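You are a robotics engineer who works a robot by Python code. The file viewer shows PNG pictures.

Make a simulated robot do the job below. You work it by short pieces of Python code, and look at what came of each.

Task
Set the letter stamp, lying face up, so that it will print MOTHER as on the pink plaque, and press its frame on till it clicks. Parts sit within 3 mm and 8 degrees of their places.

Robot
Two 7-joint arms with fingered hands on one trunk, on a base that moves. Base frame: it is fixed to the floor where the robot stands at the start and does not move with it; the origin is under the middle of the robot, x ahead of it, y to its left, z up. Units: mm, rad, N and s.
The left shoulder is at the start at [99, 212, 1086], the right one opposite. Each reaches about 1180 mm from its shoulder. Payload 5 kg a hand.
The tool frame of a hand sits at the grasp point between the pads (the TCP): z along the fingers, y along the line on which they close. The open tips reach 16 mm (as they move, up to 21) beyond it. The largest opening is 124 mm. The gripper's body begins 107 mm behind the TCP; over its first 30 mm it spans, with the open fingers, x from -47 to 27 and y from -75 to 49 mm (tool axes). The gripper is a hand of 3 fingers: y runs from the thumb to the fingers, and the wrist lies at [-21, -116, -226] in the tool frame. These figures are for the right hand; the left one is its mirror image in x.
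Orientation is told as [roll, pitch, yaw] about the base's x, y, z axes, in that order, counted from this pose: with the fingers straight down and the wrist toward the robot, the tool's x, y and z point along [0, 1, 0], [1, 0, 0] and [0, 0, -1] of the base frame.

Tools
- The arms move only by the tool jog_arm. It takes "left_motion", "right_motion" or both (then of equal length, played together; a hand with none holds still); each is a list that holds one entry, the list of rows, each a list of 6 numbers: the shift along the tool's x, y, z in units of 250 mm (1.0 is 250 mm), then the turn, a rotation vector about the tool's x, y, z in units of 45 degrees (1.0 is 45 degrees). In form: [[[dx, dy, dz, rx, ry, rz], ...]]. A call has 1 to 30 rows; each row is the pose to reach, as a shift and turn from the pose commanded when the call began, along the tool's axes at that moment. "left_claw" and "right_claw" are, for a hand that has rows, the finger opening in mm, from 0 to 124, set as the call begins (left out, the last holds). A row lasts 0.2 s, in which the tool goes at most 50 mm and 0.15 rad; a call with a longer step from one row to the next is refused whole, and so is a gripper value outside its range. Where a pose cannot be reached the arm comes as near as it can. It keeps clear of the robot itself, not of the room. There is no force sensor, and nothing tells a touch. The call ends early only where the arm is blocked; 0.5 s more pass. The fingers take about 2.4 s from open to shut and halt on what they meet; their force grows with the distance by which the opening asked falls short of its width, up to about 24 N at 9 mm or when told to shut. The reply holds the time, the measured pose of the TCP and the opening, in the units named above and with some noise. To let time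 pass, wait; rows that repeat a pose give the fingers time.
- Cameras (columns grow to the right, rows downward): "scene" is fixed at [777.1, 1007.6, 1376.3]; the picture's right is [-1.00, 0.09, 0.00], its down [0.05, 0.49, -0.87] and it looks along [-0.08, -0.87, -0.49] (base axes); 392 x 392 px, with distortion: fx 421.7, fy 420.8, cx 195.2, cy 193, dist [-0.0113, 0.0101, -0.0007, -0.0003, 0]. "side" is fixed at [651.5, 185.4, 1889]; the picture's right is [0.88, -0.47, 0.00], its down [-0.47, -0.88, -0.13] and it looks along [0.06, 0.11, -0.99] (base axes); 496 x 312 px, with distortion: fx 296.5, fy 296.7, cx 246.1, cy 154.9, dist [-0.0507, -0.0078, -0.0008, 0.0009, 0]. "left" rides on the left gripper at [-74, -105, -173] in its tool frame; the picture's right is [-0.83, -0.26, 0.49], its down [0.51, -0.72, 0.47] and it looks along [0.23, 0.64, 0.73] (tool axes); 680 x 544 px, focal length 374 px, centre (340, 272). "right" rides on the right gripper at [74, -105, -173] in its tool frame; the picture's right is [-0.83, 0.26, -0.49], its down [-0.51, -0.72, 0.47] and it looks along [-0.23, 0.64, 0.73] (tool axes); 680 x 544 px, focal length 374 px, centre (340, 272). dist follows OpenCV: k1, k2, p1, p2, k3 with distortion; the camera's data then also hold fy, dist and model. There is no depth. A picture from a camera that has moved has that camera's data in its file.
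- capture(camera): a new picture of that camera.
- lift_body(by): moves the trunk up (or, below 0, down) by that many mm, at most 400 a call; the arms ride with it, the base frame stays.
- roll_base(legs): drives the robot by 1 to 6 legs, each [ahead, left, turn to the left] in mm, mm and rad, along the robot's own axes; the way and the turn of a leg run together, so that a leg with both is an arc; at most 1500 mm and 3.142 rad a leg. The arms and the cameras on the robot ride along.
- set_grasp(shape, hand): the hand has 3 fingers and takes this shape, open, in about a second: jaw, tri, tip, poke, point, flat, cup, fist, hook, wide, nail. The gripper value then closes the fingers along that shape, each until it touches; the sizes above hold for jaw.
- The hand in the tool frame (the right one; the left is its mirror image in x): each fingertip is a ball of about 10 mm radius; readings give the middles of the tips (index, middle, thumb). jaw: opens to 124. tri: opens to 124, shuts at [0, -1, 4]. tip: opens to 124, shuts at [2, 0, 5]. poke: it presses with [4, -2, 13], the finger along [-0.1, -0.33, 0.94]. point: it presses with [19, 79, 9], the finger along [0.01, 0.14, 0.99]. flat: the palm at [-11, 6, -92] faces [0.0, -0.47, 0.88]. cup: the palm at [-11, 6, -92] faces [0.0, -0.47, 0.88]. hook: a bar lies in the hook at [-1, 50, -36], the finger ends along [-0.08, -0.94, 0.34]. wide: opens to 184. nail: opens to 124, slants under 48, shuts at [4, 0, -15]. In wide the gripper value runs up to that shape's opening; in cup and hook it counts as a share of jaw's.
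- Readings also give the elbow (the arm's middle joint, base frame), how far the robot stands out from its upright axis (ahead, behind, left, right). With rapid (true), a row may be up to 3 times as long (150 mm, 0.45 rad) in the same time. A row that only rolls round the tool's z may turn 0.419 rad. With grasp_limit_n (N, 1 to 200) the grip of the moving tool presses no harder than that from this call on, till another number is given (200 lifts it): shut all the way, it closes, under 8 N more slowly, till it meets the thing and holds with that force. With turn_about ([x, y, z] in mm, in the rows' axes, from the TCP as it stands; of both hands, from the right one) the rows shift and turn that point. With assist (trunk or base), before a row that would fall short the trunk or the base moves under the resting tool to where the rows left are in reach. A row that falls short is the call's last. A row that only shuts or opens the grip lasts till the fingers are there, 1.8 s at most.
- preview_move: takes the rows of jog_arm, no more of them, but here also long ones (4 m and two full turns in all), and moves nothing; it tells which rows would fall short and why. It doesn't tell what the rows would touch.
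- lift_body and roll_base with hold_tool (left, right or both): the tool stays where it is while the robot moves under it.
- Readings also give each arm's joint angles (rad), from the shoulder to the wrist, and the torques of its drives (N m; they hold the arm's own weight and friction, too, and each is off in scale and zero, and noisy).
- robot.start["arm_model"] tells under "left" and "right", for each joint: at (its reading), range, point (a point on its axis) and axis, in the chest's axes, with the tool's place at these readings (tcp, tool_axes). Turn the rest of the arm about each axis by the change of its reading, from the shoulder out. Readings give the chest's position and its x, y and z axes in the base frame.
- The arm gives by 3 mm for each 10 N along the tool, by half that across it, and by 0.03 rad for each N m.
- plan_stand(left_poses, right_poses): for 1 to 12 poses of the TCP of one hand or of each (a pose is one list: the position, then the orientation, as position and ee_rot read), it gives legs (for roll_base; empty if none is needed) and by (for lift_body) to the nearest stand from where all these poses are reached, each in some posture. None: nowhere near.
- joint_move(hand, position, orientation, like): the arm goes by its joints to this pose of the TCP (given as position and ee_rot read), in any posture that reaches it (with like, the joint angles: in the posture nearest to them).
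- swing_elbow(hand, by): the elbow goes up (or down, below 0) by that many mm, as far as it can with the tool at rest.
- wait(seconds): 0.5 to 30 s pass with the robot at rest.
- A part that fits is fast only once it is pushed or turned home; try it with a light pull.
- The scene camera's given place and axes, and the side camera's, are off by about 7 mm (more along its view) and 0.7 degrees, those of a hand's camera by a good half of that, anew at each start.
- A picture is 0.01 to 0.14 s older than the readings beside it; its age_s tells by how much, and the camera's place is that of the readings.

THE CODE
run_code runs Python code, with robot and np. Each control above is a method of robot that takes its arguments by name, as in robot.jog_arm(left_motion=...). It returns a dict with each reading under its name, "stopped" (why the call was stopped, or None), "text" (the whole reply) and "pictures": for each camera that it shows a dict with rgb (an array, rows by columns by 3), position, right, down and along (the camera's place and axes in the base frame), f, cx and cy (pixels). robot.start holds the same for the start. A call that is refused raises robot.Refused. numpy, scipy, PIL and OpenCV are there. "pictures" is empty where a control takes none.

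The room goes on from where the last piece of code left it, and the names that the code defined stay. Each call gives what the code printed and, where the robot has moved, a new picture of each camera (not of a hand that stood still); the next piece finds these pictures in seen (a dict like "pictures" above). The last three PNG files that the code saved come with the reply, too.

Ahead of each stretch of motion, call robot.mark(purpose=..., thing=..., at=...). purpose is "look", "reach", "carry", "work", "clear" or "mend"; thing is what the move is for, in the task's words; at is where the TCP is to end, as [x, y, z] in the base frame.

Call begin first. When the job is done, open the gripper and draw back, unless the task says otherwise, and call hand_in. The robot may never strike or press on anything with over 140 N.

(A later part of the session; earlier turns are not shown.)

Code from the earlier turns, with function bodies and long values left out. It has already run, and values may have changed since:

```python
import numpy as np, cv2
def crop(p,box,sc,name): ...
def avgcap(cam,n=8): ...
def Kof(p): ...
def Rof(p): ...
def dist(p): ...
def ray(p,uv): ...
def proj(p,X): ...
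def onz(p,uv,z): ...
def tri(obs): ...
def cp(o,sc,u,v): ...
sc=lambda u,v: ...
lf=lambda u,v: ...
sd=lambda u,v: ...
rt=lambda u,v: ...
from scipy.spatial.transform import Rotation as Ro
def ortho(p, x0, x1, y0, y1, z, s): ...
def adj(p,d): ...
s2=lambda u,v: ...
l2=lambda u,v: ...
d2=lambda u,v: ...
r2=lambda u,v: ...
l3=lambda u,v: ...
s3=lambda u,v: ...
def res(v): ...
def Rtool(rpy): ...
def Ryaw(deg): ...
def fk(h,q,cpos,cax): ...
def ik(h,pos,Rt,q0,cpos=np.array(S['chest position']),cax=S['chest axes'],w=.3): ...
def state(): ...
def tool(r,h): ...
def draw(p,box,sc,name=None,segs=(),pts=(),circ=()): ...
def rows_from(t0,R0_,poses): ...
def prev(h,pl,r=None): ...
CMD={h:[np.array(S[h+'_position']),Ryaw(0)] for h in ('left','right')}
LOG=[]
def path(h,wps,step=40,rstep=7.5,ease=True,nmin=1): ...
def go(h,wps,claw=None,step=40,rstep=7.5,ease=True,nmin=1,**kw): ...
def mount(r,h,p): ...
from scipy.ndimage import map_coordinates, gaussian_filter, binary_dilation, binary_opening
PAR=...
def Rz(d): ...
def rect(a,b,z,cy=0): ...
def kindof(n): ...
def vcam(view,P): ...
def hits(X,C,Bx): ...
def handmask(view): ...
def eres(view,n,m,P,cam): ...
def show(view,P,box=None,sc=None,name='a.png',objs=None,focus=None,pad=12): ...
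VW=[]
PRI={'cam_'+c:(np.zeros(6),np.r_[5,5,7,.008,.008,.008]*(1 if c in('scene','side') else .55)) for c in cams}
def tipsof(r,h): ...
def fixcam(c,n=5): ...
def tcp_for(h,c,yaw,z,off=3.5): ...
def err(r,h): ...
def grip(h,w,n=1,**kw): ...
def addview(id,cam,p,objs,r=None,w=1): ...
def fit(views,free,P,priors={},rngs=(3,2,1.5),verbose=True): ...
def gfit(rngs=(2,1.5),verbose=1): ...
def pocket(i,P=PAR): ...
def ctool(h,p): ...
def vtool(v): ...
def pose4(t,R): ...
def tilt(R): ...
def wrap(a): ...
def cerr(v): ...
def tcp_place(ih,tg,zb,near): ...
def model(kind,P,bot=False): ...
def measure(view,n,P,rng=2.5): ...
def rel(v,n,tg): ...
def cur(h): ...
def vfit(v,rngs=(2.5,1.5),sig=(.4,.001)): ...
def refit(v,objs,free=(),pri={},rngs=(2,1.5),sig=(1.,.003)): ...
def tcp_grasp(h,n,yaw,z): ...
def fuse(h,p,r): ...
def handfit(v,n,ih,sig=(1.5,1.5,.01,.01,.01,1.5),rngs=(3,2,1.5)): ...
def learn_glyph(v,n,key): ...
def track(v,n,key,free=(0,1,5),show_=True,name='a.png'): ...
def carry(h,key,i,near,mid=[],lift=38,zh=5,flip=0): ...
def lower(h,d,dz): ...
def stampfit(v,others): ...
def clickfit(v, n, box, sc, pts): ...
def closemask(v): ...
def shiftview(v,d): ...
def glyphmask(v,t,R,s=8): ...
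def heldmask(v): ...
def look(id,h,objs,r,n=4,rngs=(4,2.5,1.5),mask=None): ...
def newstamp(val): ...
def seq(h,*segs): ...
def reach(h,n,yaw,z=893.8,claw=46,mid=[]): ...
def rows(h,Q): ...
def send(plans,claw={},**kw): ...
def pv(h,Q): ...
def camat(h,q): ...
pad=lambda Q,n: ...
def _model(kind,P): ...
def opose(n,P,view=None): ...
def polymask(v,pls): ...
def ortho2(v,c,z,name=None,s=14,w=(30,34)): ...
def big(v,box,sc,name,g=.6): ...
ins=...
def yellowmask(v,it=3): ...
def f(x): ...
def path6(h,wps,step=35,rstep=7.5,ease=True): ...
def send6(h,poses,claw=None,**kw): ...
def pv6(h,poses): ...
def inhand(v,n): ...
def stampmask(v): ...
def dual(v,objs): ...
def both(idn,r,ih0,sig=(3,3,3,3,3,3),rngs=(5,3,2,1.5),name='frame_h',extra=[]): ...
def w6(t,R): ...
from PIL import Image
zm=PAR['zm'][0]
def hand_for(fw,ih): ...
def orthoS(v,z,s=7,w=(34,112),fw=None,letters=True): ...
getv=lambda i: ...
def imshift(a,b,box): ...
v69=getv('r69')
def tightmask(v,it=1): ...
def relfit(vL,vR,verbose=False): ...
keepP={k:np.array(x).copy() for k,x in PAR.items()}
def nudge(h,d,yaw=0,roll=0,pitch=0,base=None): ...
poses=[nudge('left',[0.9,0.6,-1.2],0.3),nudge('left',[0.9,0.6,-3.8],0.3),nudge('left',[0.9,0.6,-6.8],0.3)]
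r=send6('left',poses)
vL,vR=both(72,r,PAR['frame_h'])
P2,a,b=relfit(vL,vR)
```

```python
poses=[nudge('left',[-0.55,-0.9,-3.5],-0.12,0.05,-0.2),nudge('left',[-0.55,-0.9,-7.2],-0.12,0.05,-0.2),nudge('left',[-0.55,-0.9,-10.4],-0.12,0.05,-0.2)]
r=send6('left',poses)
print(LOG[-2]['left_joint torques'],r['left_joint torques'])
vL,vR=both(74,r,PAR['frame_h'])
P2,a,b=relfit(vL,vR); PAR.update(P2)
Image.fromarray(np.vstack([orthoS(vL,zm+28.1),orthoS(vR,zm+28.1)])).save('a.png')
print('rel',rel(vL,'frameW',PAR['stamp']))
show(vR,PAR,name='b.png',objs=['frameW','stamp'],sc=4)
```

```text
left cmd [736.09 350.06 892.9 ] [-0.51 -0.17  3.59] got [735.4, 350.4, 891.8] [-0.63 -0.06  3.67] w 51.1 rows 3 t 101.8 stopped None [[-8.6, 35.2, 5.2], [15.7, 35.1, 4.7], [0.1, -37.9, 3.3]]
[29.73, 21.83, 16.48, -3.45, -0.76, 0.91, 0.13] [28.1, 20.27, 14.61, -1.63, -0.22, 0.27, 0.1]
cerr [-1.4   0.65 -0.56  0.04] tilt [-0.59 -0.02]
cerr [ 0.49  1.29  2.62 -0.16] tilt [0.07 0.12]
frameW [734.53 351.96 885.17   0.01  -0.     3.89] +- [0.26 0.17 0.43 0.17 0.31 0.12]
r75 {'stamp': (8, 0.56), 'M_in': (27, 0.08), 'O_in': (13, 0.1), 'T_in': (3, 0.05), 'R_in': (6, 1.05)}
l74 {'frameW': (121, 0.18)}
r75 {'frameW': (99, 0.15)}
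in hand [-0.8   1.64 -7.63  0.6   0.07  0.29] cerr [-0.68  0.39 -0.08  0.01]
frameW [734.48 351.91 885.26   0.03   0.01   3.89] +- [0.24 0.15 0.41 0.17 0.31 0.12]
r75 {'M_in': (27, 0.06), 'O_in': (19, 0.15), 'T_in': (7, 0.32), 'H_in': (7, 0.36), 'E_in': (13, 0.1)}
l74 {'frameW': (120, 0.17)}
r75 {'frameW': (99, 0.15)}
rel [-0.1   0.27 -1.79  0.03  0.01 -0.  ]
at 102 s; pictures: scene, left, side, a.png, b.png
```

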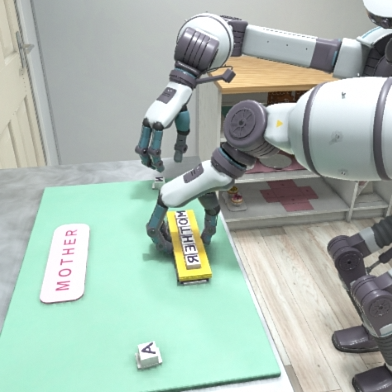

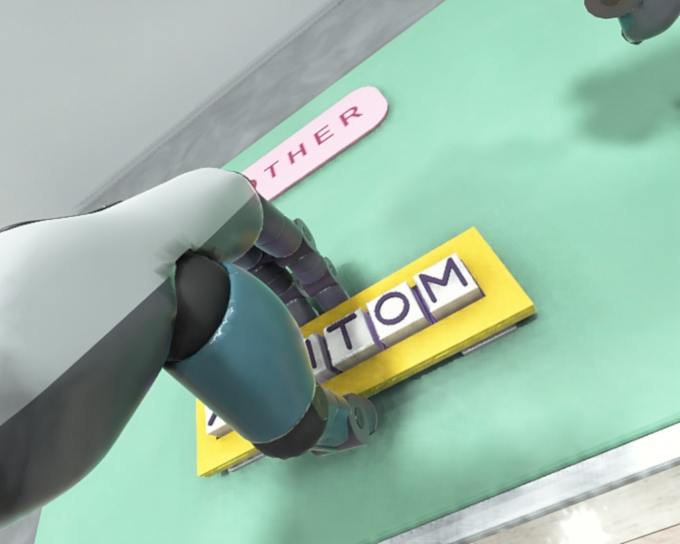

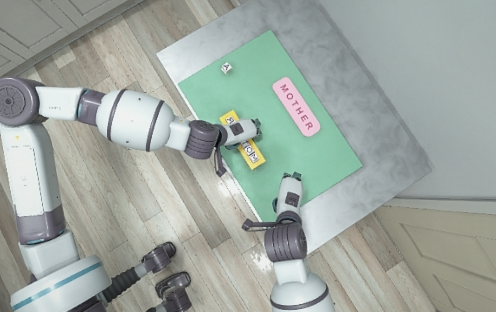

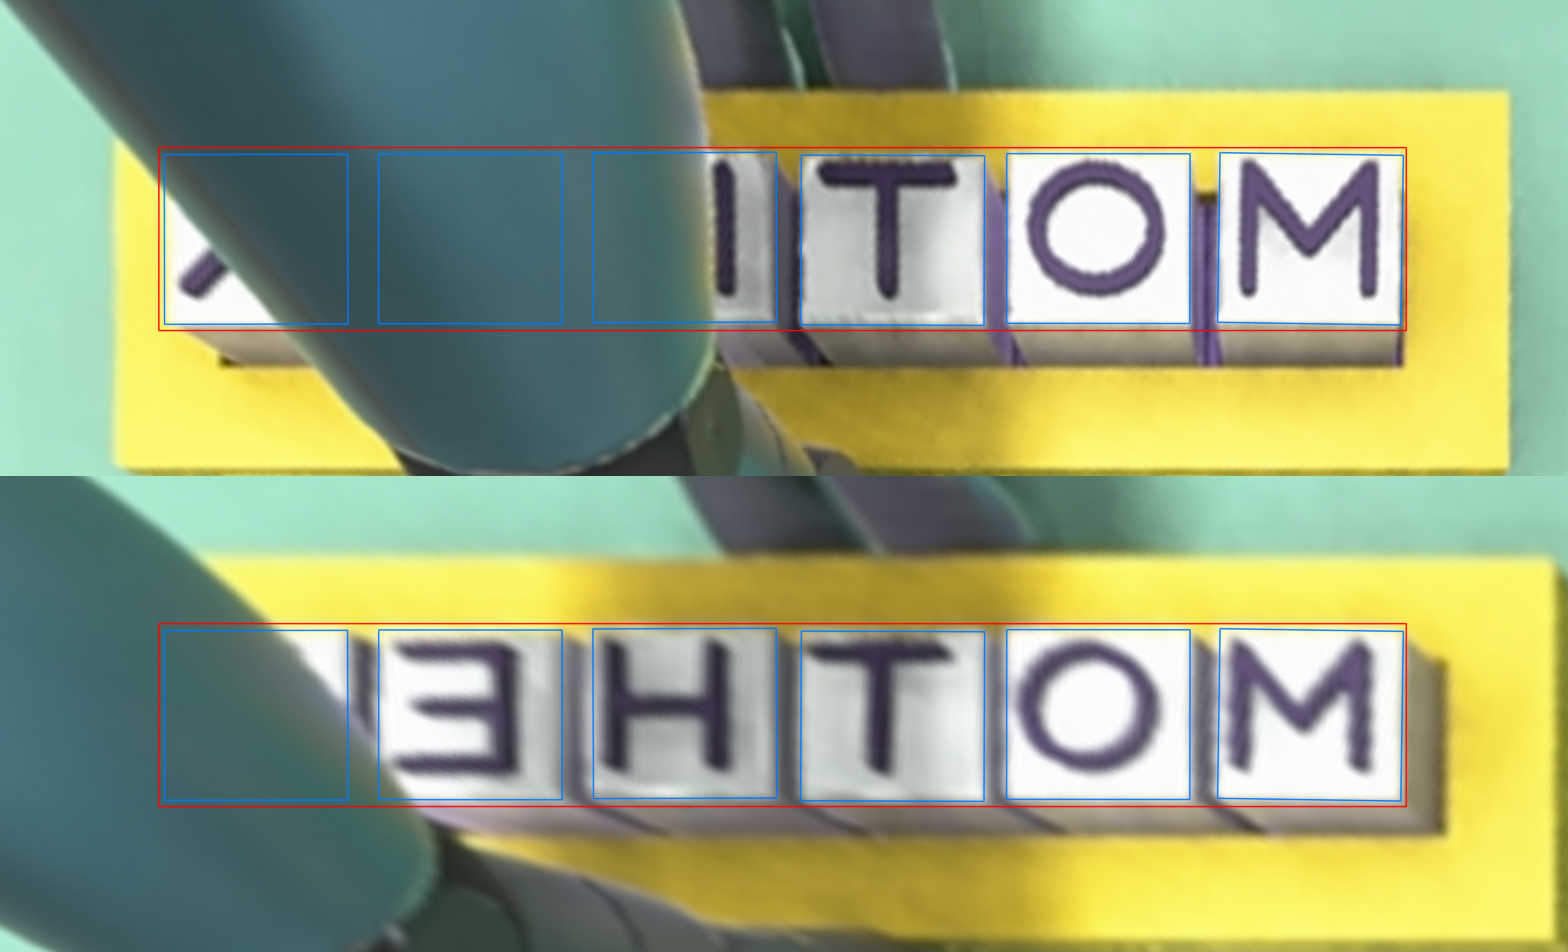

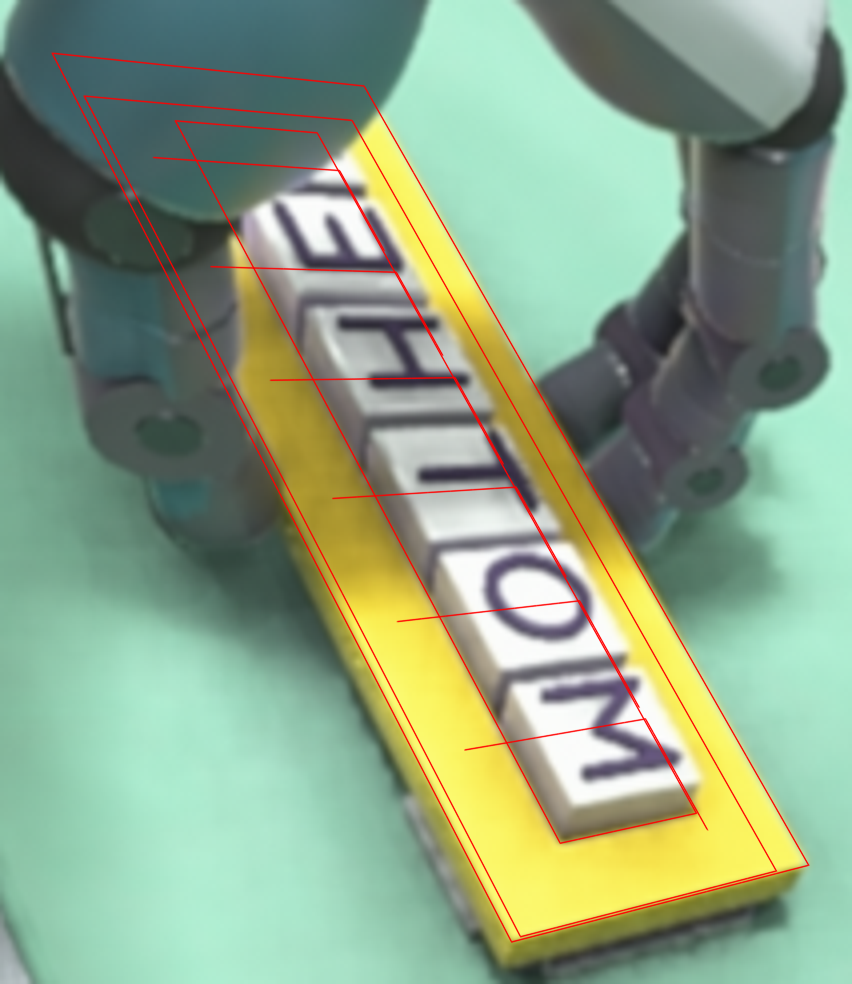

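```python
robot.mark(purpose='work',thing='frame',at=[736.0,350.1,890.0])
C0=[CMD['left'][0].copy(),CMD['left'][1].copy()]
poses=[nudge('left',[0,0,-z]) for z in (0.8,2.2,4.2,6.2,8.0)]
r=send6('left',poses,claw=0,grasp_limit_n=20)
print(LOG[-2]['left_joint torques'],r['left_joint torques'])
vL,vR=both(76,r,PAR['frame_h'])
P2,a,b=relfit(vL,vR); PAR.update(P2)
print('rel',rel(vL,'frameW',PAR['stamp']))
show(vL,PAR,name='a.png',objs=['frameW'],sc=3); show(vR,PAR,name='b.png',objs=['frameW'],sc=4)
```

```text
left cmd [736.09 350.06 884.9 ] [-0.51 -0.17  3.59] got [737.9, 350.7, 890.8] [-0.57 -0.29  3.5 ] w 50.3 rows 5 t 102.9 stopped None [[-7.1, 34.2, 4.9], [15.4, 34.3, 5.0], [0.3, -37.6, 3.1]]
[28.1, 20.27, 14.61, -1.63, -0.22, 0.27, 0.1] [23.75, 20.09, 11.36, -2.34, -0.29, 0.17, -0.01]
cerr [ 0.64 -0.42  6.02 -0.09] tilt [-0.53 -0.35]
cerr [ 0.06  0.9   2.86 -0.16] tilt [0.1  0.07]
frameW [734.96 351.78 884.13   0.04   0.28   3.82] +- [0.27 0.18 0.44 0.17 0.31 0.12]
r77 {'stamp': (12, 0.88), 'M_in': (24, 0.06), 'O_in': (17, 0.14), 'T_in': (7, 0.43), 'R_in': (6, 1.16)}
l76 {'frameW': (120, 0.16)}
r77 {'frameW': (102, 0.15)}
in hand [-0.55  1.85 -6.56  0.56  0.57  0.24] cerr [-0.51 -0.03  5.8  -0.  ]
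frameW [734.83 351.68 884.32   0.07   0.3    3.85] +- [0.24 0.15 0.39 0.17 0.31 0.12]
r77 {'M_in': (28, 0.09), 'O_in': (23, 0.31), 'T_in': (9, 0.43), 'H_in': (13, 0.36), 'E_in': (12, 0.19)}
l76 {'frameW': (120, 0.16)}
r77 {'frameW': (101, 0.15)}
rel [ 0.24  0.02 -2.73  0.07  0.3  -0.05]
at 103 s; pictures: scene, side, a.png, b.png
```

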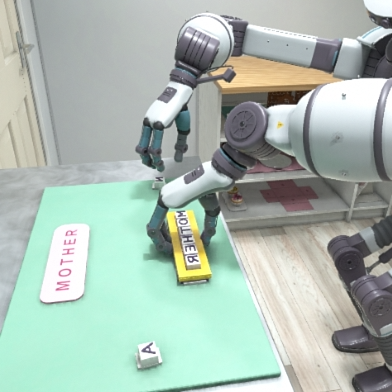

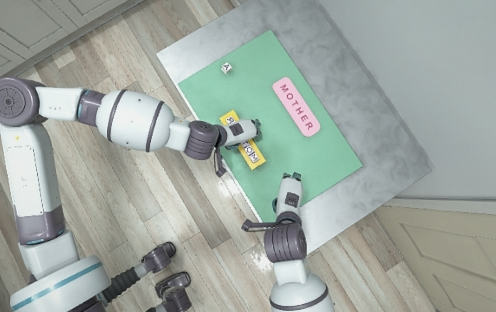

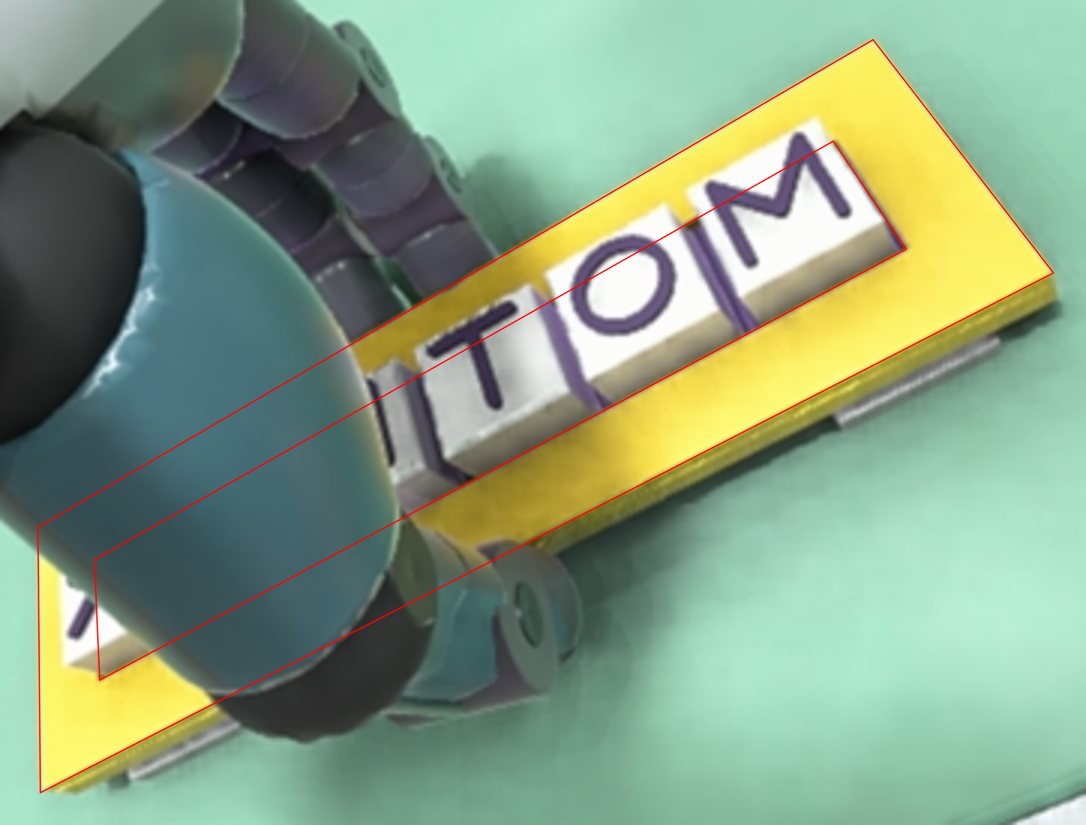

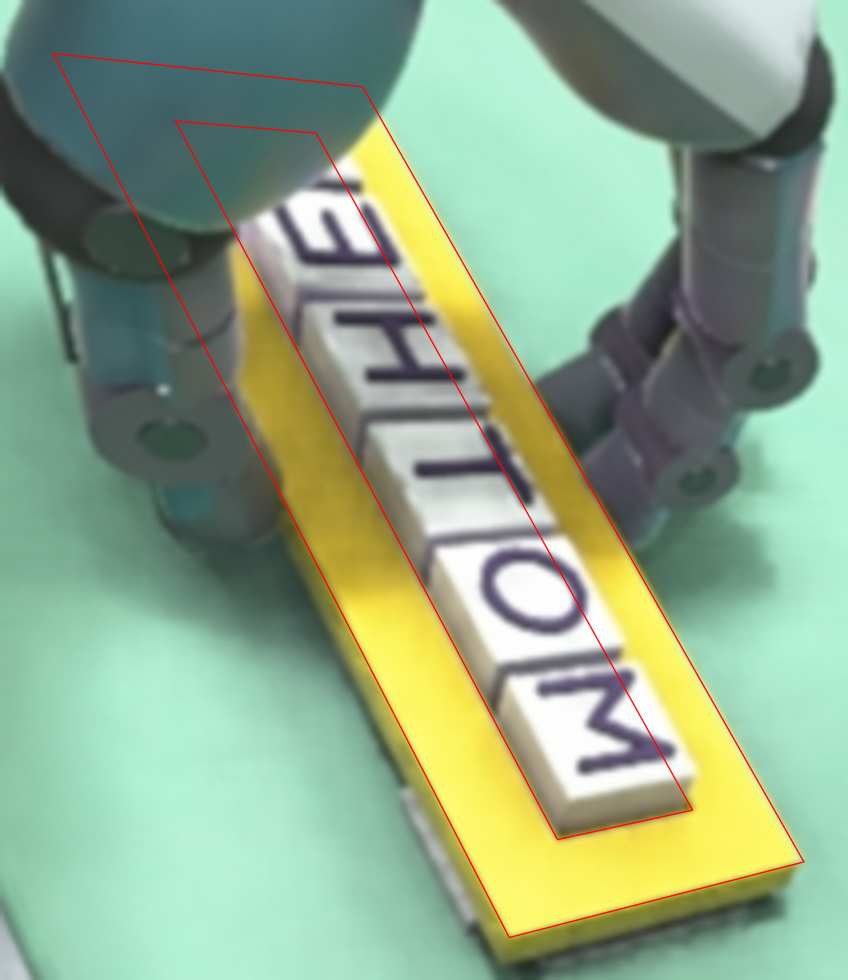

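```python
def gap(vL,vR):
    P={k:np.array(x).copy() for k,x in PAR.items()}
    a,b=dict(vL),dict(vR)
    for v in (a,b):
        tightmask(v,1); v['objs']=list(ins)
    fL,fR=dual(vL,['frameW']),dual(vR,['frameW'])
    pri={**PRI,'frameW':(P['frameW'].copy(),np.full(6,3.)),'zm':(P['zm'].copy(),np.array([3.]))}
    fit([a,b,fL,fR],['frameW','zm','v_'+a['id'],'v_'+b['id']],P,pri,(3,2,1.5,1.5),verbose=False)
    print('letters lifted',(P['zm'][0]-zm).round(2),'frame',P['frameW'].round(2),'frame top below letter tops',(P['zm'][0]+28.1-P['frameW'][2]-7.44).round(2)); return P
for i in (74,76): gap(getv('l%d'%i),getv('r%d'%(i+1)))
robot.mark(purpose='work',thing='frame',at=[736.1,350.1,893.3])
poses=[nudge('left',[0,0,z]) for z in (3.5,6.5,8.4)]
r=send6('left',poses)
print(LOG[-2]['left_joint torques'],r['left_joint torques'])
vL,vR=both(78,r,PAR['frame_h'])
Pg=gap(vL,vR)
show(vL,PAR,name='a.png',objs=['frameW'],sc=3); show(vR,PAR,name='b.png',objs=['frameW'],sc=4)
```

```text
letters lifted -0.97 frame [734.29 351.77 884.7    0.16  -0.04   3.96] frame top below letter tops 9.55
letters lifted -0.44 frame [734.73 351.62 884.08   0.12   0.28   3.88] frame top below letter tops 10.7
left cmd [736.09 350.06 893.3 ] [-0.51 -0.17  3.59] got [736.9, 350.7, 891.8] [-0.46 -0.11  3.67] w 49.9 rows 3 t 103.9 stopped None [[-7.1, 34.2, 4.9], [15.4, 34.3, 5.0], [1.4, -38.1, 2.6]]
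[23.75, 20.09, 11.36, -2.34, -0.29, 0.17, -0.01] [30.35, 21.56, 17.48, -2.21, -0.63, 1.17, 0.24]
cerr [-0.31 -0.26 -1.28  0.08] tilt [-0.45 -0.09]
cerr [ 0.08  1.35  3.5  -0.15] tilt [0.11 0.13]
frameW [734.83 351.65 884.43   0.2    0.12   3.9 ] +- [0.27 0.18 0.44 0.17 0.33 0.12]
r79 {'stamp': (9, 0.59), 'M_in': (31, 0.1), 'O_in': (19, 0.13), 'T_in': (3, 0.22), 'R_in': (7, 1.31)}
l78 {'frameW': (117, 0.17)}
r79 {'frameW': (99, 0.13)}
in hand [-0.58  2.08 -7.66  0.66  0.21  0.21] cerr [-0.56 -0.38 -1.19  0.1 ]
letters lifted -0.29 frame [734.66 351.54 884.44   0.21   0.16   3.92] frame top below letter tops 10.49
at 104 s; pictures: scene, side, a.png, b.png
```

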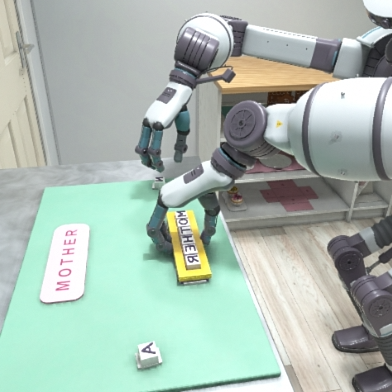

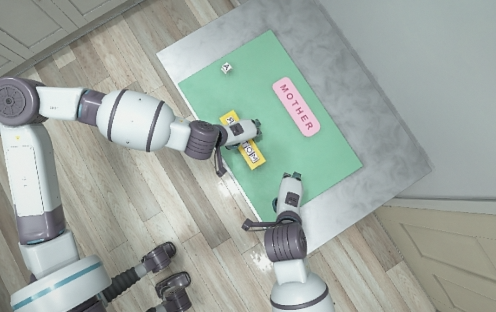

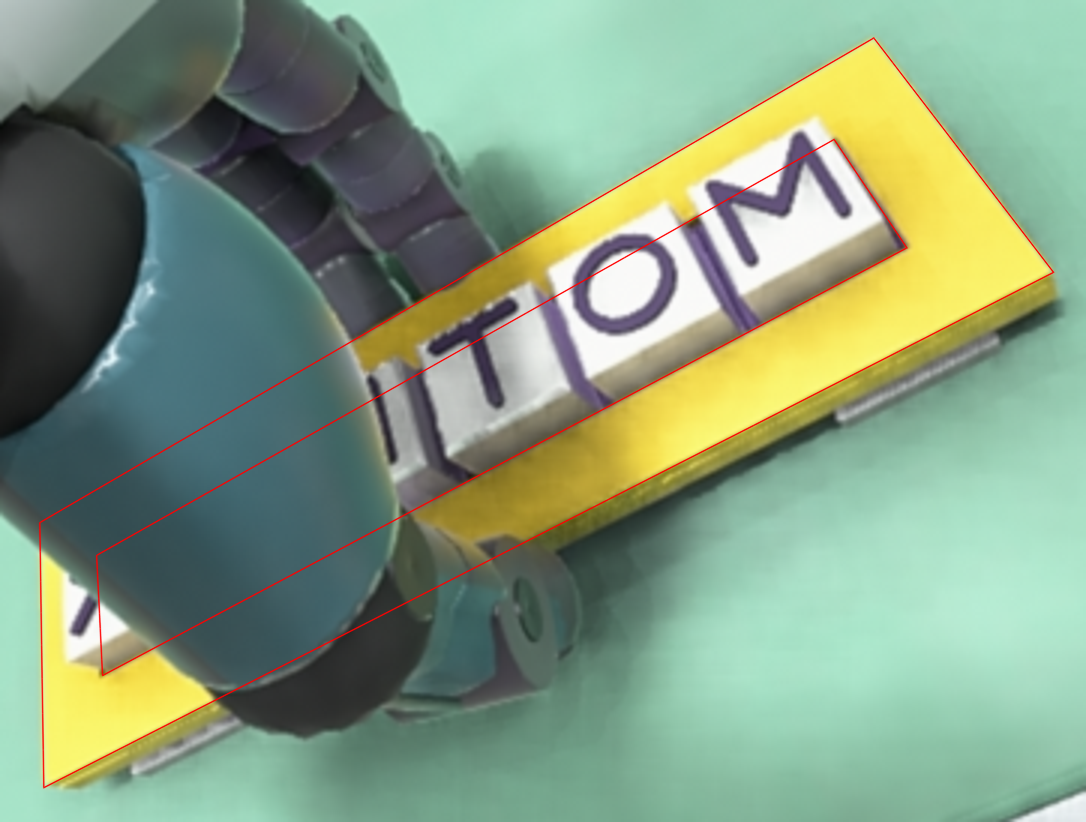

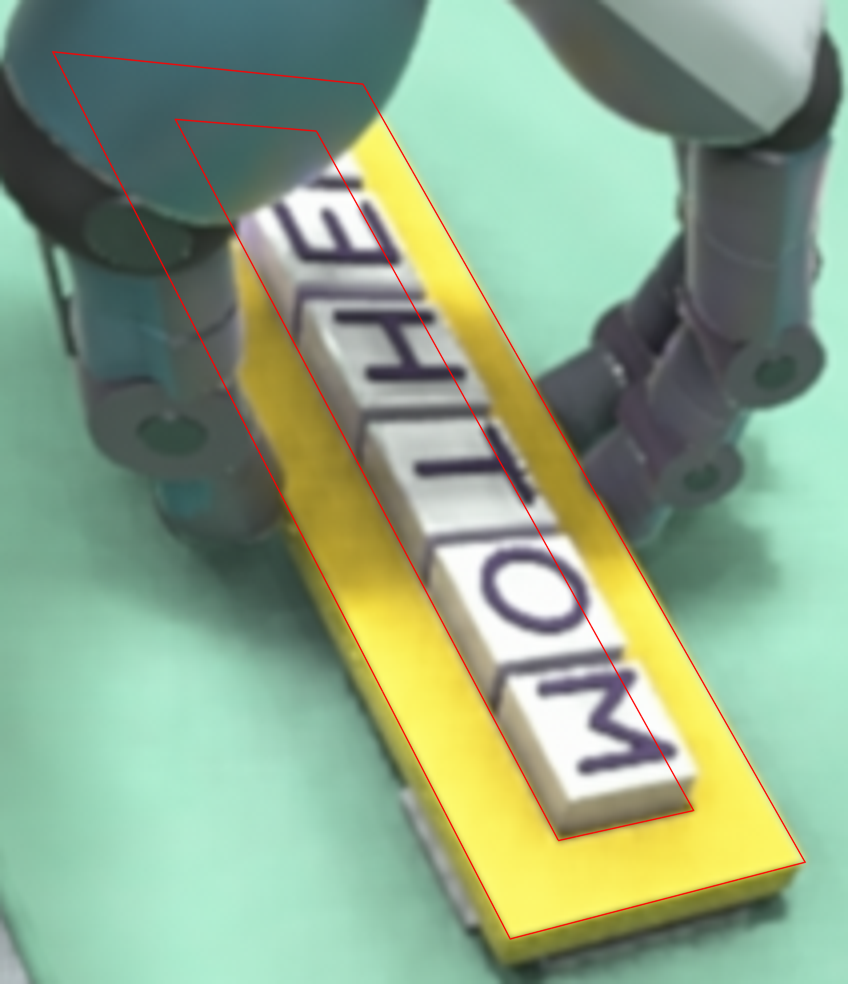

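```python
robot.mark(purpose='work',thing='frame',at=[736.1,350.1,895.9])
poses=[nudge('left',[0,0,z]) for z in (1.4,2.6)]
r=send6('left',poses)
print(LOG[-2]['left_joint torques'],r['left_joint torques'])
vL,vR=both(80,r,PAR['frame_h'])
Pg=gap(vL,vR)
def strip(ids,box,sc,name,g=.7):
    ims=[cv2.resize(getv(i)['p']['rgb'][box[1]:box[3],box[0]:box[2]],None,fx=sc,fy=sc,interpolation=cv2.INTER_CUBIC) for i in ids]
    Image.fromarray((255*(np.hstack(ims)/255.)**g).astype(np.uint8)).save(name)
strip(['r75','r77','r81'],(135,185,245,275),5,'a.png')
strip(['l74','l76','l80'],(420,240,545,375),4,'b.png')
```

```text
left cmd [736.09 350.06 895.9 ] [-0.51 -0.17  3.59] got [738.0, 350.0, 894.1] [-0.46 -0.06  3.67] w 49.9 rows 2 t 104.7 stopped None [[-7.1, 34.2, 4.9], [15.4, 34.3, 5.0], [1.4, -38.1, 2.6]]
[30.35, 21.56, 17.48, -2.21, -0.63, 1.17, 0.24] [31.61, 21.0, 17.98, -3.38, -0.75, 0.99, 0.19]
cerr [ 0.41 -0.49 -1.5   0.09] tilt [-0.45 -0.1 ]
cerr [ 0.08  1.16  3.55 -0.15] tilt [0.12 0.13]
frameW [734.41 351.26 885.12   0.29   0.06   4.02] +- [0.27 0.19 0.44 0.18 0.33 0.13]
r81 {'stamp': (8, 0.33), 'M_in': (30, 0.12), 'O_in': (21, 0.26), 'T_in': (3, 0.18), 'R_in': (6, 1.24)}
l80 {'frameW': (114, 0.15)}
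r81 {'frameW': (101, 0.18)}
in hand [-0.29  1.9  -8.2   0.74  0.02  0.34] cerr [-1.28 -0.61 -2.56  0.09]
letters lifted 2.22 frame [734.79 351.56 886.47  -0.02   0.24   3.86] frame top below letter tops 10.97
at 105 s; pictures: scene, side, a.png, b.png
```

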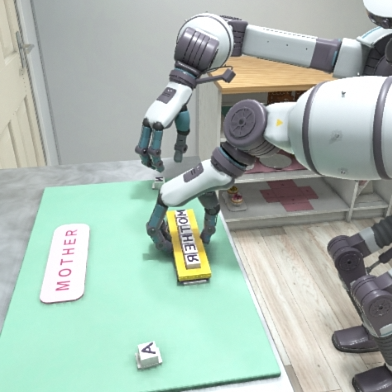

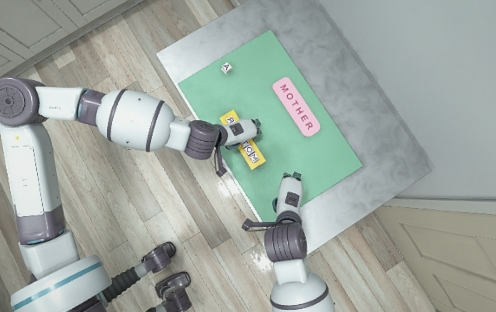

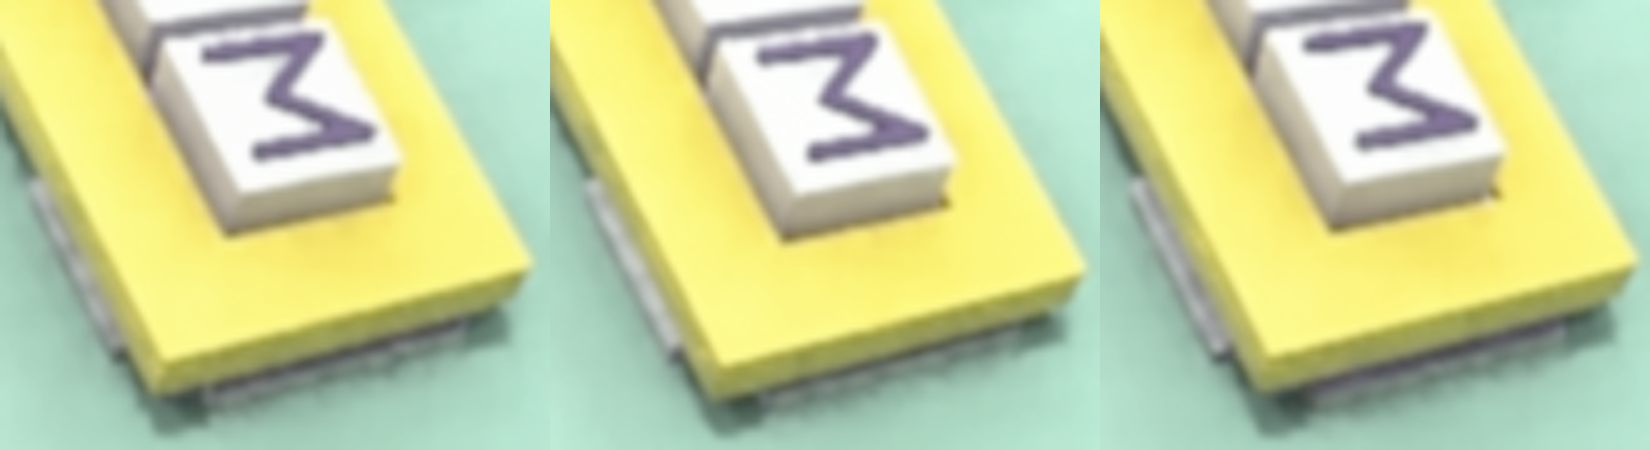

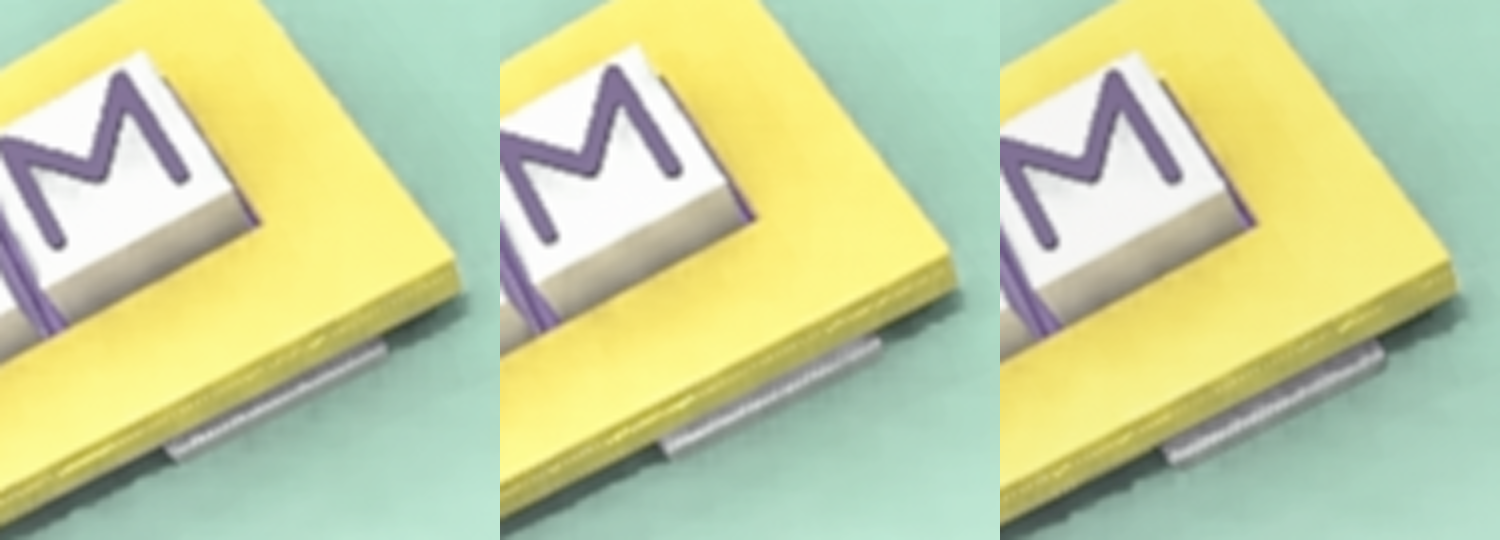

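```python
robot.mark(purpose='work',thing='frame',at=[736.1,350.1,890.0])
poses=[nudge('left',[0,0,-z]) for z in (2,4.2,8,12.5,15.8)]
r=send6('left',poses,claw=0,grasp_limit_n=26)
print(LOG[-2]['left_joint torques'],r['left_joint torques'])
vL,vR=both(82,r,PAR['frame_h'])
Pg=gap(vL,vR)
strip(['r75','r77','r83'],(135,185,245,275),5,'a.png')
strip(['l76','l80','l82'],(190,370,390,490),3,'b.png')
strip(['r79','r83'],(60,70,240,190),4,'c.png')
```

```text
left cmd [736.09 350.06 880.1 ] [-0.51 -0.17  3.59] got [736.6, 349.1, 889.7] [-0.52 -0.52  3.67] w 49.7 rows 5 t 105.8 stopped None [[-7.1, 34.2, 4.9], [14.7, 33.7, 4.9], [1.0, -36.7, 3.3]]
[31.61, 21.0, 17.98, -3.38, -0.75, 0.99, 0.19] [18.14, 20.82, 8.05, 1.73, 1.04, 0.48, 0.05]
cerr [-0.45 -1.51  9.63  0.12] tilt [-0.47 -0.56]
cerr [-0.75  0.95  3.19 -0.17] tilt [0.1  0.09]
frameW [734.97 351.77 884.19   0.12  -0.12   3.79] +- [0.27 0.18 0.44 0.17 0.33 0.12]
r83 {'stamp': (8, 0.43), 'M_in': (23, 0.08), 'O_in': (15, 0.17), 'T_in': (6, 0.15), 'R_in': (8, 1.29)}
l82 {'frameW': (120, 0.18)}
r83 {'frameW': (101, 0.14)}
in hand [-0.61  2.2  -6.17  0.53  0.48  0.01] cerr [-0.44 -0.4  10.29  0.19]
letters lifted -1.29 frame [734.61 351.52 883.51   0.31  -0.16   3.92] frame top below letter tops 10.43
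at 106 s; pictures: scene, left, side, a.png, b.png, c.png
```

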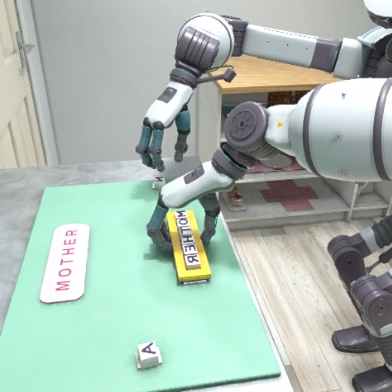

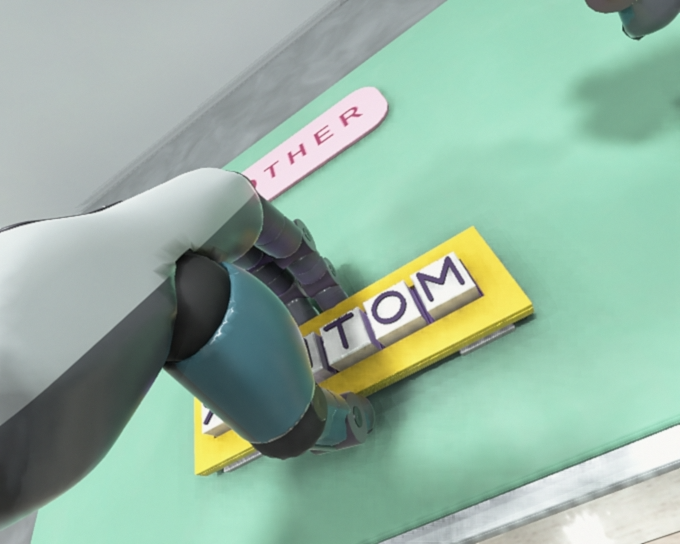

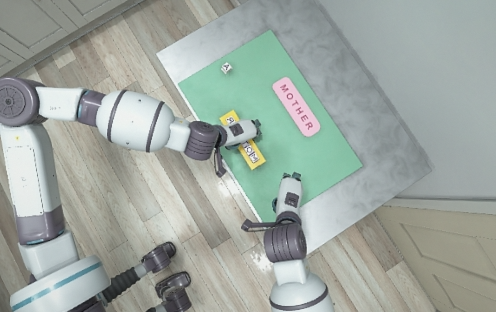

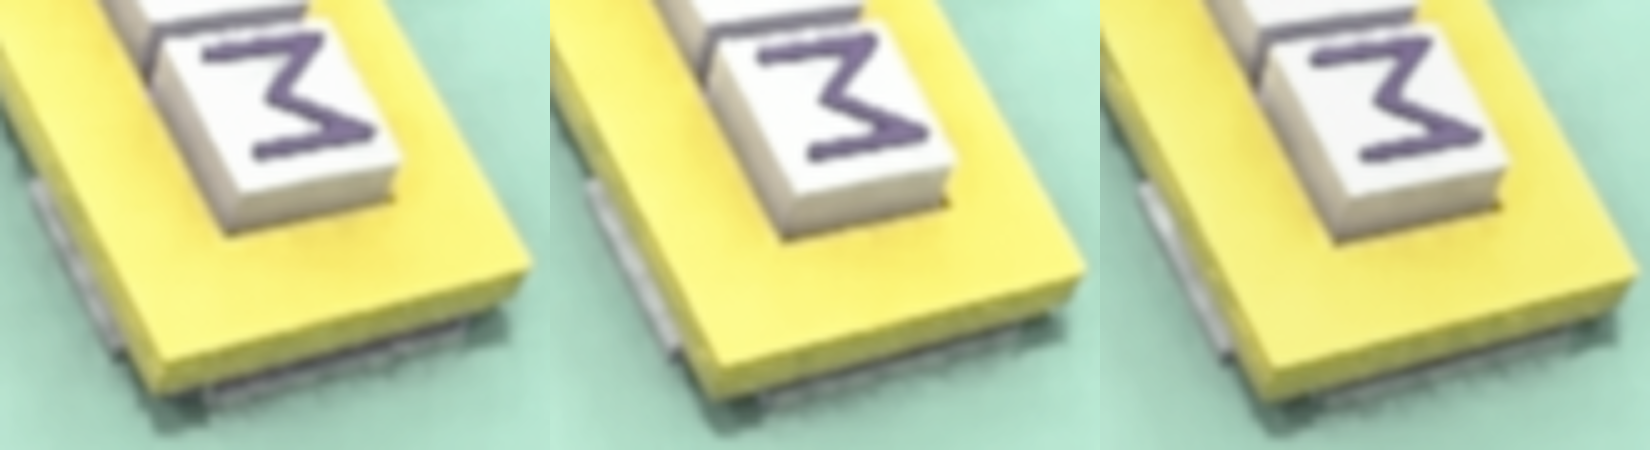

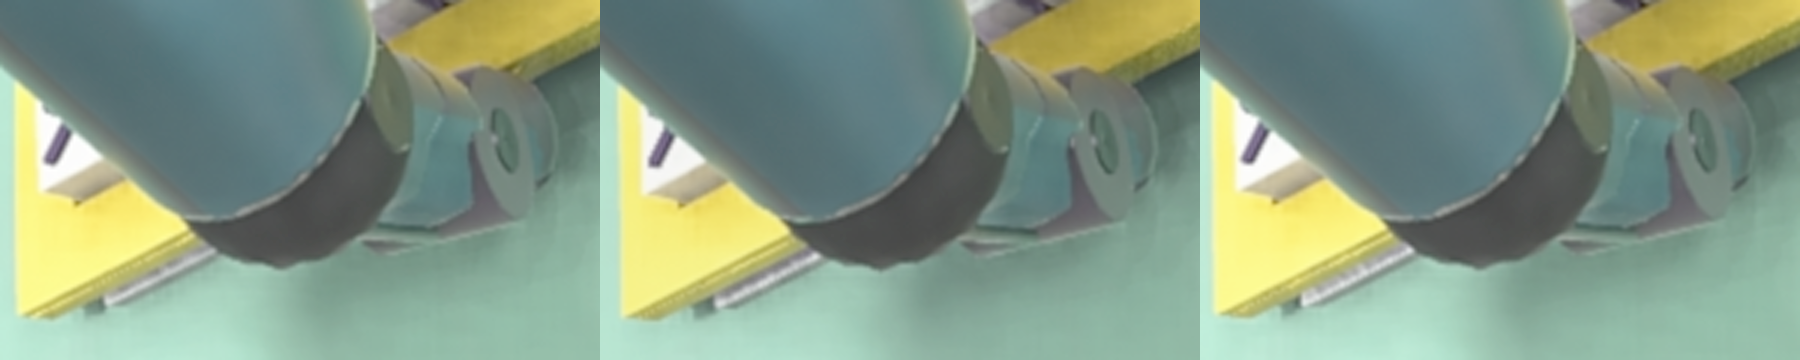

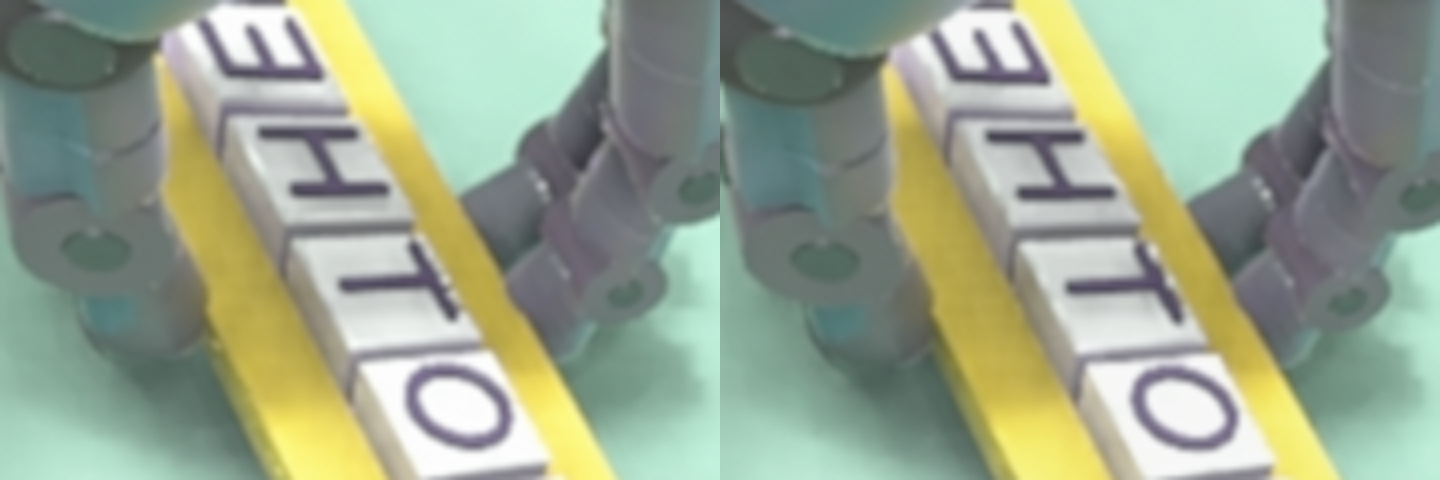

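```python
seenw=set()
for q in LOG:
    w=round(q['left_grip_width'])
    if w not in seenw: seenw.add(w); print(q['clock'],q['left_shape'],q['left_grip_width'],q['left_fingertips'],q['left_position'])
# plate thickness: far wall of the window seen against the mat, in vertical-plane views
def wall(v,fw,x,ys,s=24,zr=(-3,11)):
    cam=vcam(v,PAR); Rf=Ro.from_euler('xyz',fw[3:],degrees=True).as_matrix()
    z,y=np.meshgrid(np.arange(zr[1],zr[0],-1/s),np.arange(ys[0],ys[1],-1/s),indexing='ij')
    X=np.c_[np.full(z.size,x),y.ravel(),z.ravel()]@Rf.T+fw[:3]; uv=proj(cam,X).astype(np.float32)
    im=cv2.remap(cam['rgb'],uv[:,0].reshape(z.shape),uv[:,1].reshape(z.shape),cv2.INTER_CUBIC).copy()
    for k in range(zr[0],zr[1]): cv2.line(im,(0,int((zr[1]-k)*s)),(25 if k%5==0 else 10,int((zr[1]-k)*s)),(255,0,0),1)
    return im,z[:,0]
f68=keepP['frameW']*0+np.array([787.32,443.54,923.23,.51,.07,-27.52])
ims=[]
for x,ys in ((13.07,(-30,-80)),(-28.6,(-45,-95))):
    im,z=wall(getv('l68'),f68,x,ys); ims.append(im); pr=im[:,40:].mean(1)
    print(x); print(np.c_[z,pr][::12].round(1))
Image.fromarray(np.vstack(ims)).save('a.png')
```

```text
1.9 jaw 123.6 [[-9.4, 71.2, 3.9], [16.4, 70.6, 5.2], [-0.3, -71.3, 2.0]] [536.6, 541.2, 1129.7]
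53.5 jaw 44.1 [[-8.1, 32.0, 4.9], [15.1, 32.1, 4.8], [0.2, -32.6, 2.9]] [784.8, 395.2, 975.1]
56.9 jaw 20.7 [[-7.7, 14.9, 4.8], [15.1, 18.3, 4.2], [-0.5, -24.1, 2.6]] [803.2, 340.8, 893.7]
62.7 jaw 21.7 [[-9.0, 17.3, 5.7], [14.9, 17.4, 4.3], [-0.1, -23.0, 2.8]] [735.0, 362.8, 905.7]
64.0 jaw 20.5 [[-7.6, 16.8, 4.9], [16.2, 18.4, 4.0], [-0.5, -22.5, 2.8]] [736.3, 362.5, 903.0]
65.8 jaw 43.1 [[-8.9, 31.2, 5.0], [16.1, 31.3, 4.8], [-0.4, -32.3, 3.4]] [736.0, 362.0, 902.9]
68.3 jaw 45.6 [[-8.8, 32.9, 4.7], [16.1, 32.9, 5.3], [0.6, -34.3, 3.7]] [879.0, 422.3, 894.3]
75.7 jaw 19.0 [[-8.1, 19.0, 3.7], [15.2, 16.7, 5.2], [0.2, -21.8, 4.0]] [735.4, 339.3, 910.6]
79.1 jaw 42.3 [[-8.9, 31.6, 6.2], [15.3, 32.5, 5.3], [0.8, -32.9, 4.4]] [733.0, 338.3, 904.3]
83.1 jaw 68.9 [[-9.7, 45.1, 4.9], [15.9, 44.8, 4.9], [-0.1, -45.6, 3.2]] [864.3, 534.1, 893.6]
85.9 jaw 53.5 [[-7.9, 36.4, 4.9], [14.7, 36.0, 5.1], [0.2, -38.4, 4.1]] [863.2, 532.8, 887.6]
87.1 jaw 52.4 [[-9.1, 35.0, 4.8], [15.6, 35.7, 4.9], [0.0, -36.8, 4.0]] [861.9, 534.5, 916.9]
90.6 jaw 0.1 [[-8.3, 7.3, 6.5], [15.8, 12.5, 5.7], [0.1, -9.3, 3.9]] [736.5, 348.9, 929.1]
93.7 jaw 66.2 [[-7.6, 43.1, 5.0], [16.9, 44.5, 5.1], [0.0, -45.1, 3.8]] [794.2, 442.1, 934.6]
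96.5 jaw 51.2 [[-7.4, 34.1, 4.1], [15.7, 35.1, 4.7], [0.1, -37.9, 3.3]] [790.1, 441.8, 902.2]
102.9 jaw 50.3 [[-7.1, 34.2, 4.9], [15.4, 34.3, 5.0], [0.3, -37.6, 3.1]] [737.9, 350.7, 890.8]
13.07
[[ 11.  249.3 246.  112.5]
 [ 10.5 249.5 246.  113.4]
 [ 10.  250.3 246.6 115.2]
 [  9.5 251.3 247.6 118.2]
 [  9.  252.1 247.  120.6]
 [  8.5 248.  239.  117.1]
 [  8.  232.1 217.8 102.3]
 [  7.5 206.  187.6  80.6]
 [  7.  180.4 160.4  63.5]
 [  6.5 164.  145.   59.2]
 [  6.  157.1 142.4  68.4]
 [  5.5 157.5 150.9  88.5]
 [  5.  164.1 168.7 117. ]
 [  4.5 174.  191.3 148.8]
 [  4.  181.  210.8 175.3]
 [  3.5 181.1 221.7 190.9]
 [  3.  176.7 225.  197. ]
 [  2.5 171.7 225.  198.3]
 [  2.  168.3 224.4 197.9]
 [  1.5 166.8 224.2 197.6]
 [  1.  166.4 224.  197.6]
 [  0.5 166.4 224.  197.5]
 [  0.  166.4 224.  197.4]
 [ -0.5 166.3 223.9 197.2]
 [ -1.  166.2 223.8 197.1]
 [ -1.5 166.1 223.7 197.1]
 [ -2.  166.  223.6 197. ]
 [ -2.5 165.8 223.4 196.9]]
-28.6
[[ 11.  249.9 248.1 128.5]
 [ 10.5 250.4 248.4 129. ]
 [ 10.  251.1 248.9 129.8]
 [  9.5 251.9 249.5 130.6]
 [  9.  251.9 248.3 130. ]
 [  8.5 248.4 242.2 124.9]
 [  8.  238.  228.2 113. ]
 [  7.5 220.6 207.9  95.9]
 [  7.  201.6 187.   79.2]
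 [  6.5 188.  172.3  68.5]
 [  6.  182.6 166.1  65.7]
 [  5.5 183.9 166.8  68.5]
 [  5.  189.  171.6  74.4]
 [  4.5 194.8 177.2  80.4]
 [  4.  197.5 180.   83.8]
 [  3.5 195.4 178.3  83.3]
 [  3.  190.2 173.5  80.5]
 [  2.5 184.8 168.7  78.2]
 [  2.  181.  165.5  77.7]
 [  1.5 179.  164.1  79.1]
 [  1.  178.8 164.3  82.1]
 [  0.5 179.7 165.6  86.7]
 [  0.  180.8 167.1  92.4]
 [ -0.5 180.7 167.4  98.4]
 [ -1.  176.4 163.6 102.3]
 [ -1.5 164.8 152.6 100.7]
 [ -2.  145.1 133.6  92.5]
 [ -2.5 120.9 110.1  80.5]]
at 106 s; pictures: a.png
```

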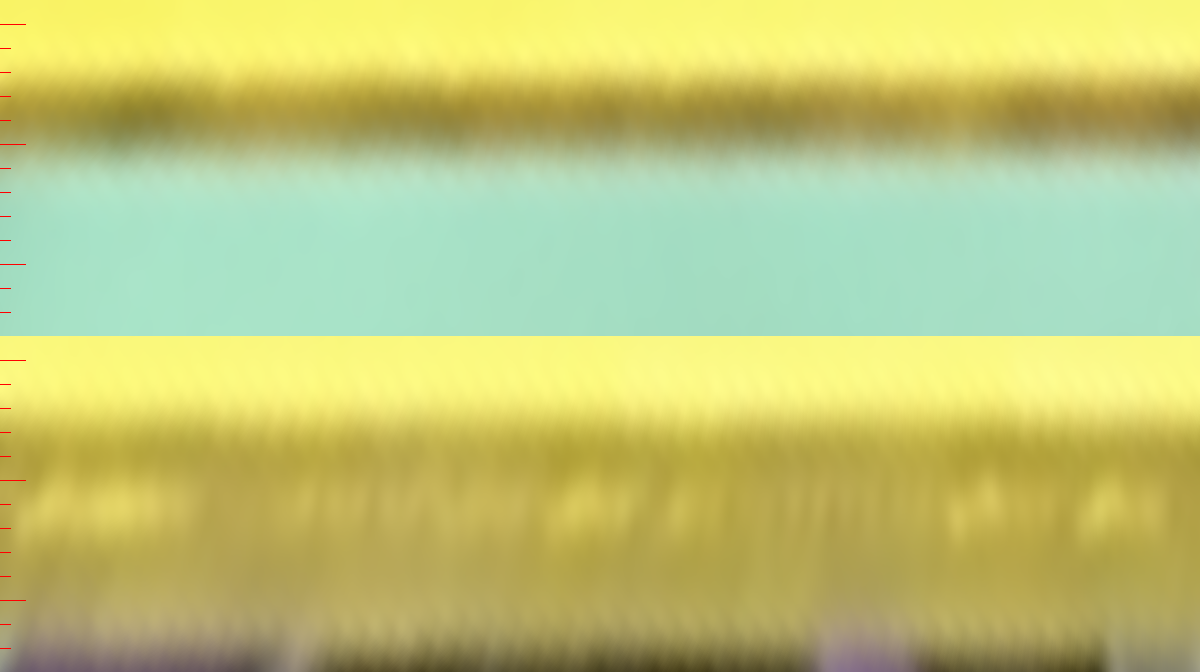

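```python
def atz(z,d=(0,0)):
    p,R=nudge('left',[d[0],d[1],0],base=C0); p=p.copy(); p[2]=z; return (p,R)
robot.mark(purpose='work',thing='frame',at=[736.1,350.1,905.0])
r=send6('left',[atz(886),atz(891.5)])
r=send6('left',[atz(892.5),atz(900),atz(910)],claw=60,grasp_limit_n=200)
r=send6('left',[atz(912),atz(912),atz(910.5),atz(908.5)],claw=26)
vL,vR=both(84,r,[-0.6,2,-24,0.5,0.1,0.2])
Pg=gap(vL,vR)
print(tipsof(r,'left'))
strip(['r85'],(40,40,260,280),4,'a.png')
strip(['l84'],(190,200,550,490),3,'b.png')
```

```text
left cmd [736.09 350.06 891.5 ] [-0.51 -0.17  3.59] got [736.9, 350.5, 889.9] [-0.63 -0.11  3.67] w 49.5 rows 2 t 106.5 stopped None [[-7.1, 34.2, 4.9], [14.7, 33.7, 4.9], [-0.1, -36.7, 4.2]]
left cmd [736.09 350.06 910.  ] [-0.51 -0.17  3.59] got [736.4, 348.7, 908.8] [-0.74 -0.06  3.67] w 60.2 rows 3 t 108.4 stopped None [[-7.8, 40.3, 5.0], [15.5, 39.8, 5.0], [0.0, -41.2, 3.8]]
left cmd [736.09 350.06 908.5 ] [-0.51 -0.17  3.59] got [736.3, 348.7, 908.5] [-0.74 -0.06  3.67] w 27.1 rows 4 t 109.7 stopped None [[-8.3, 21.4, 4.2], [15.0, 21.8, 5.8], [0.3, -22.6, 3.2]]
cerr [-0.42 -1.42  0.35  0.05] tilt [-0.61 -0.09]
cerr [-0.25  1.11  2.85 -0.16] tilt [0.08 0.15]
frameW [734.75 351.62 884.35   0.12   0.15   3.89] +- [0.26 0.17 0.43 0.16 0.35 0.12]
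r85 {'stamp': (7, 0.78), 'M_in': (24, 0.06), 'O_in': (13, 0.25), 'R_in': (6, 1.0)}
l84 {'frameW': (114, 0.13)}
r85 {'frameW': (84, 0.11)}
in hand [  0.29   1.9  -24.27   0.64   0.16   0.21] cerr [-1.53 -0.14  0.14  0.09]
letters lifted -0.21 frame [734.69 351.54 884.29   0.13   0.17   3.88] frame top below letter tops 10.72
[array([758.19, 341.73, 904.43]), array([757.11, 364.99, 902.53]), array([713.73, 347.51, 905.27])]
at 110 s; pictures: scene, left, side, a.png, b.png
```

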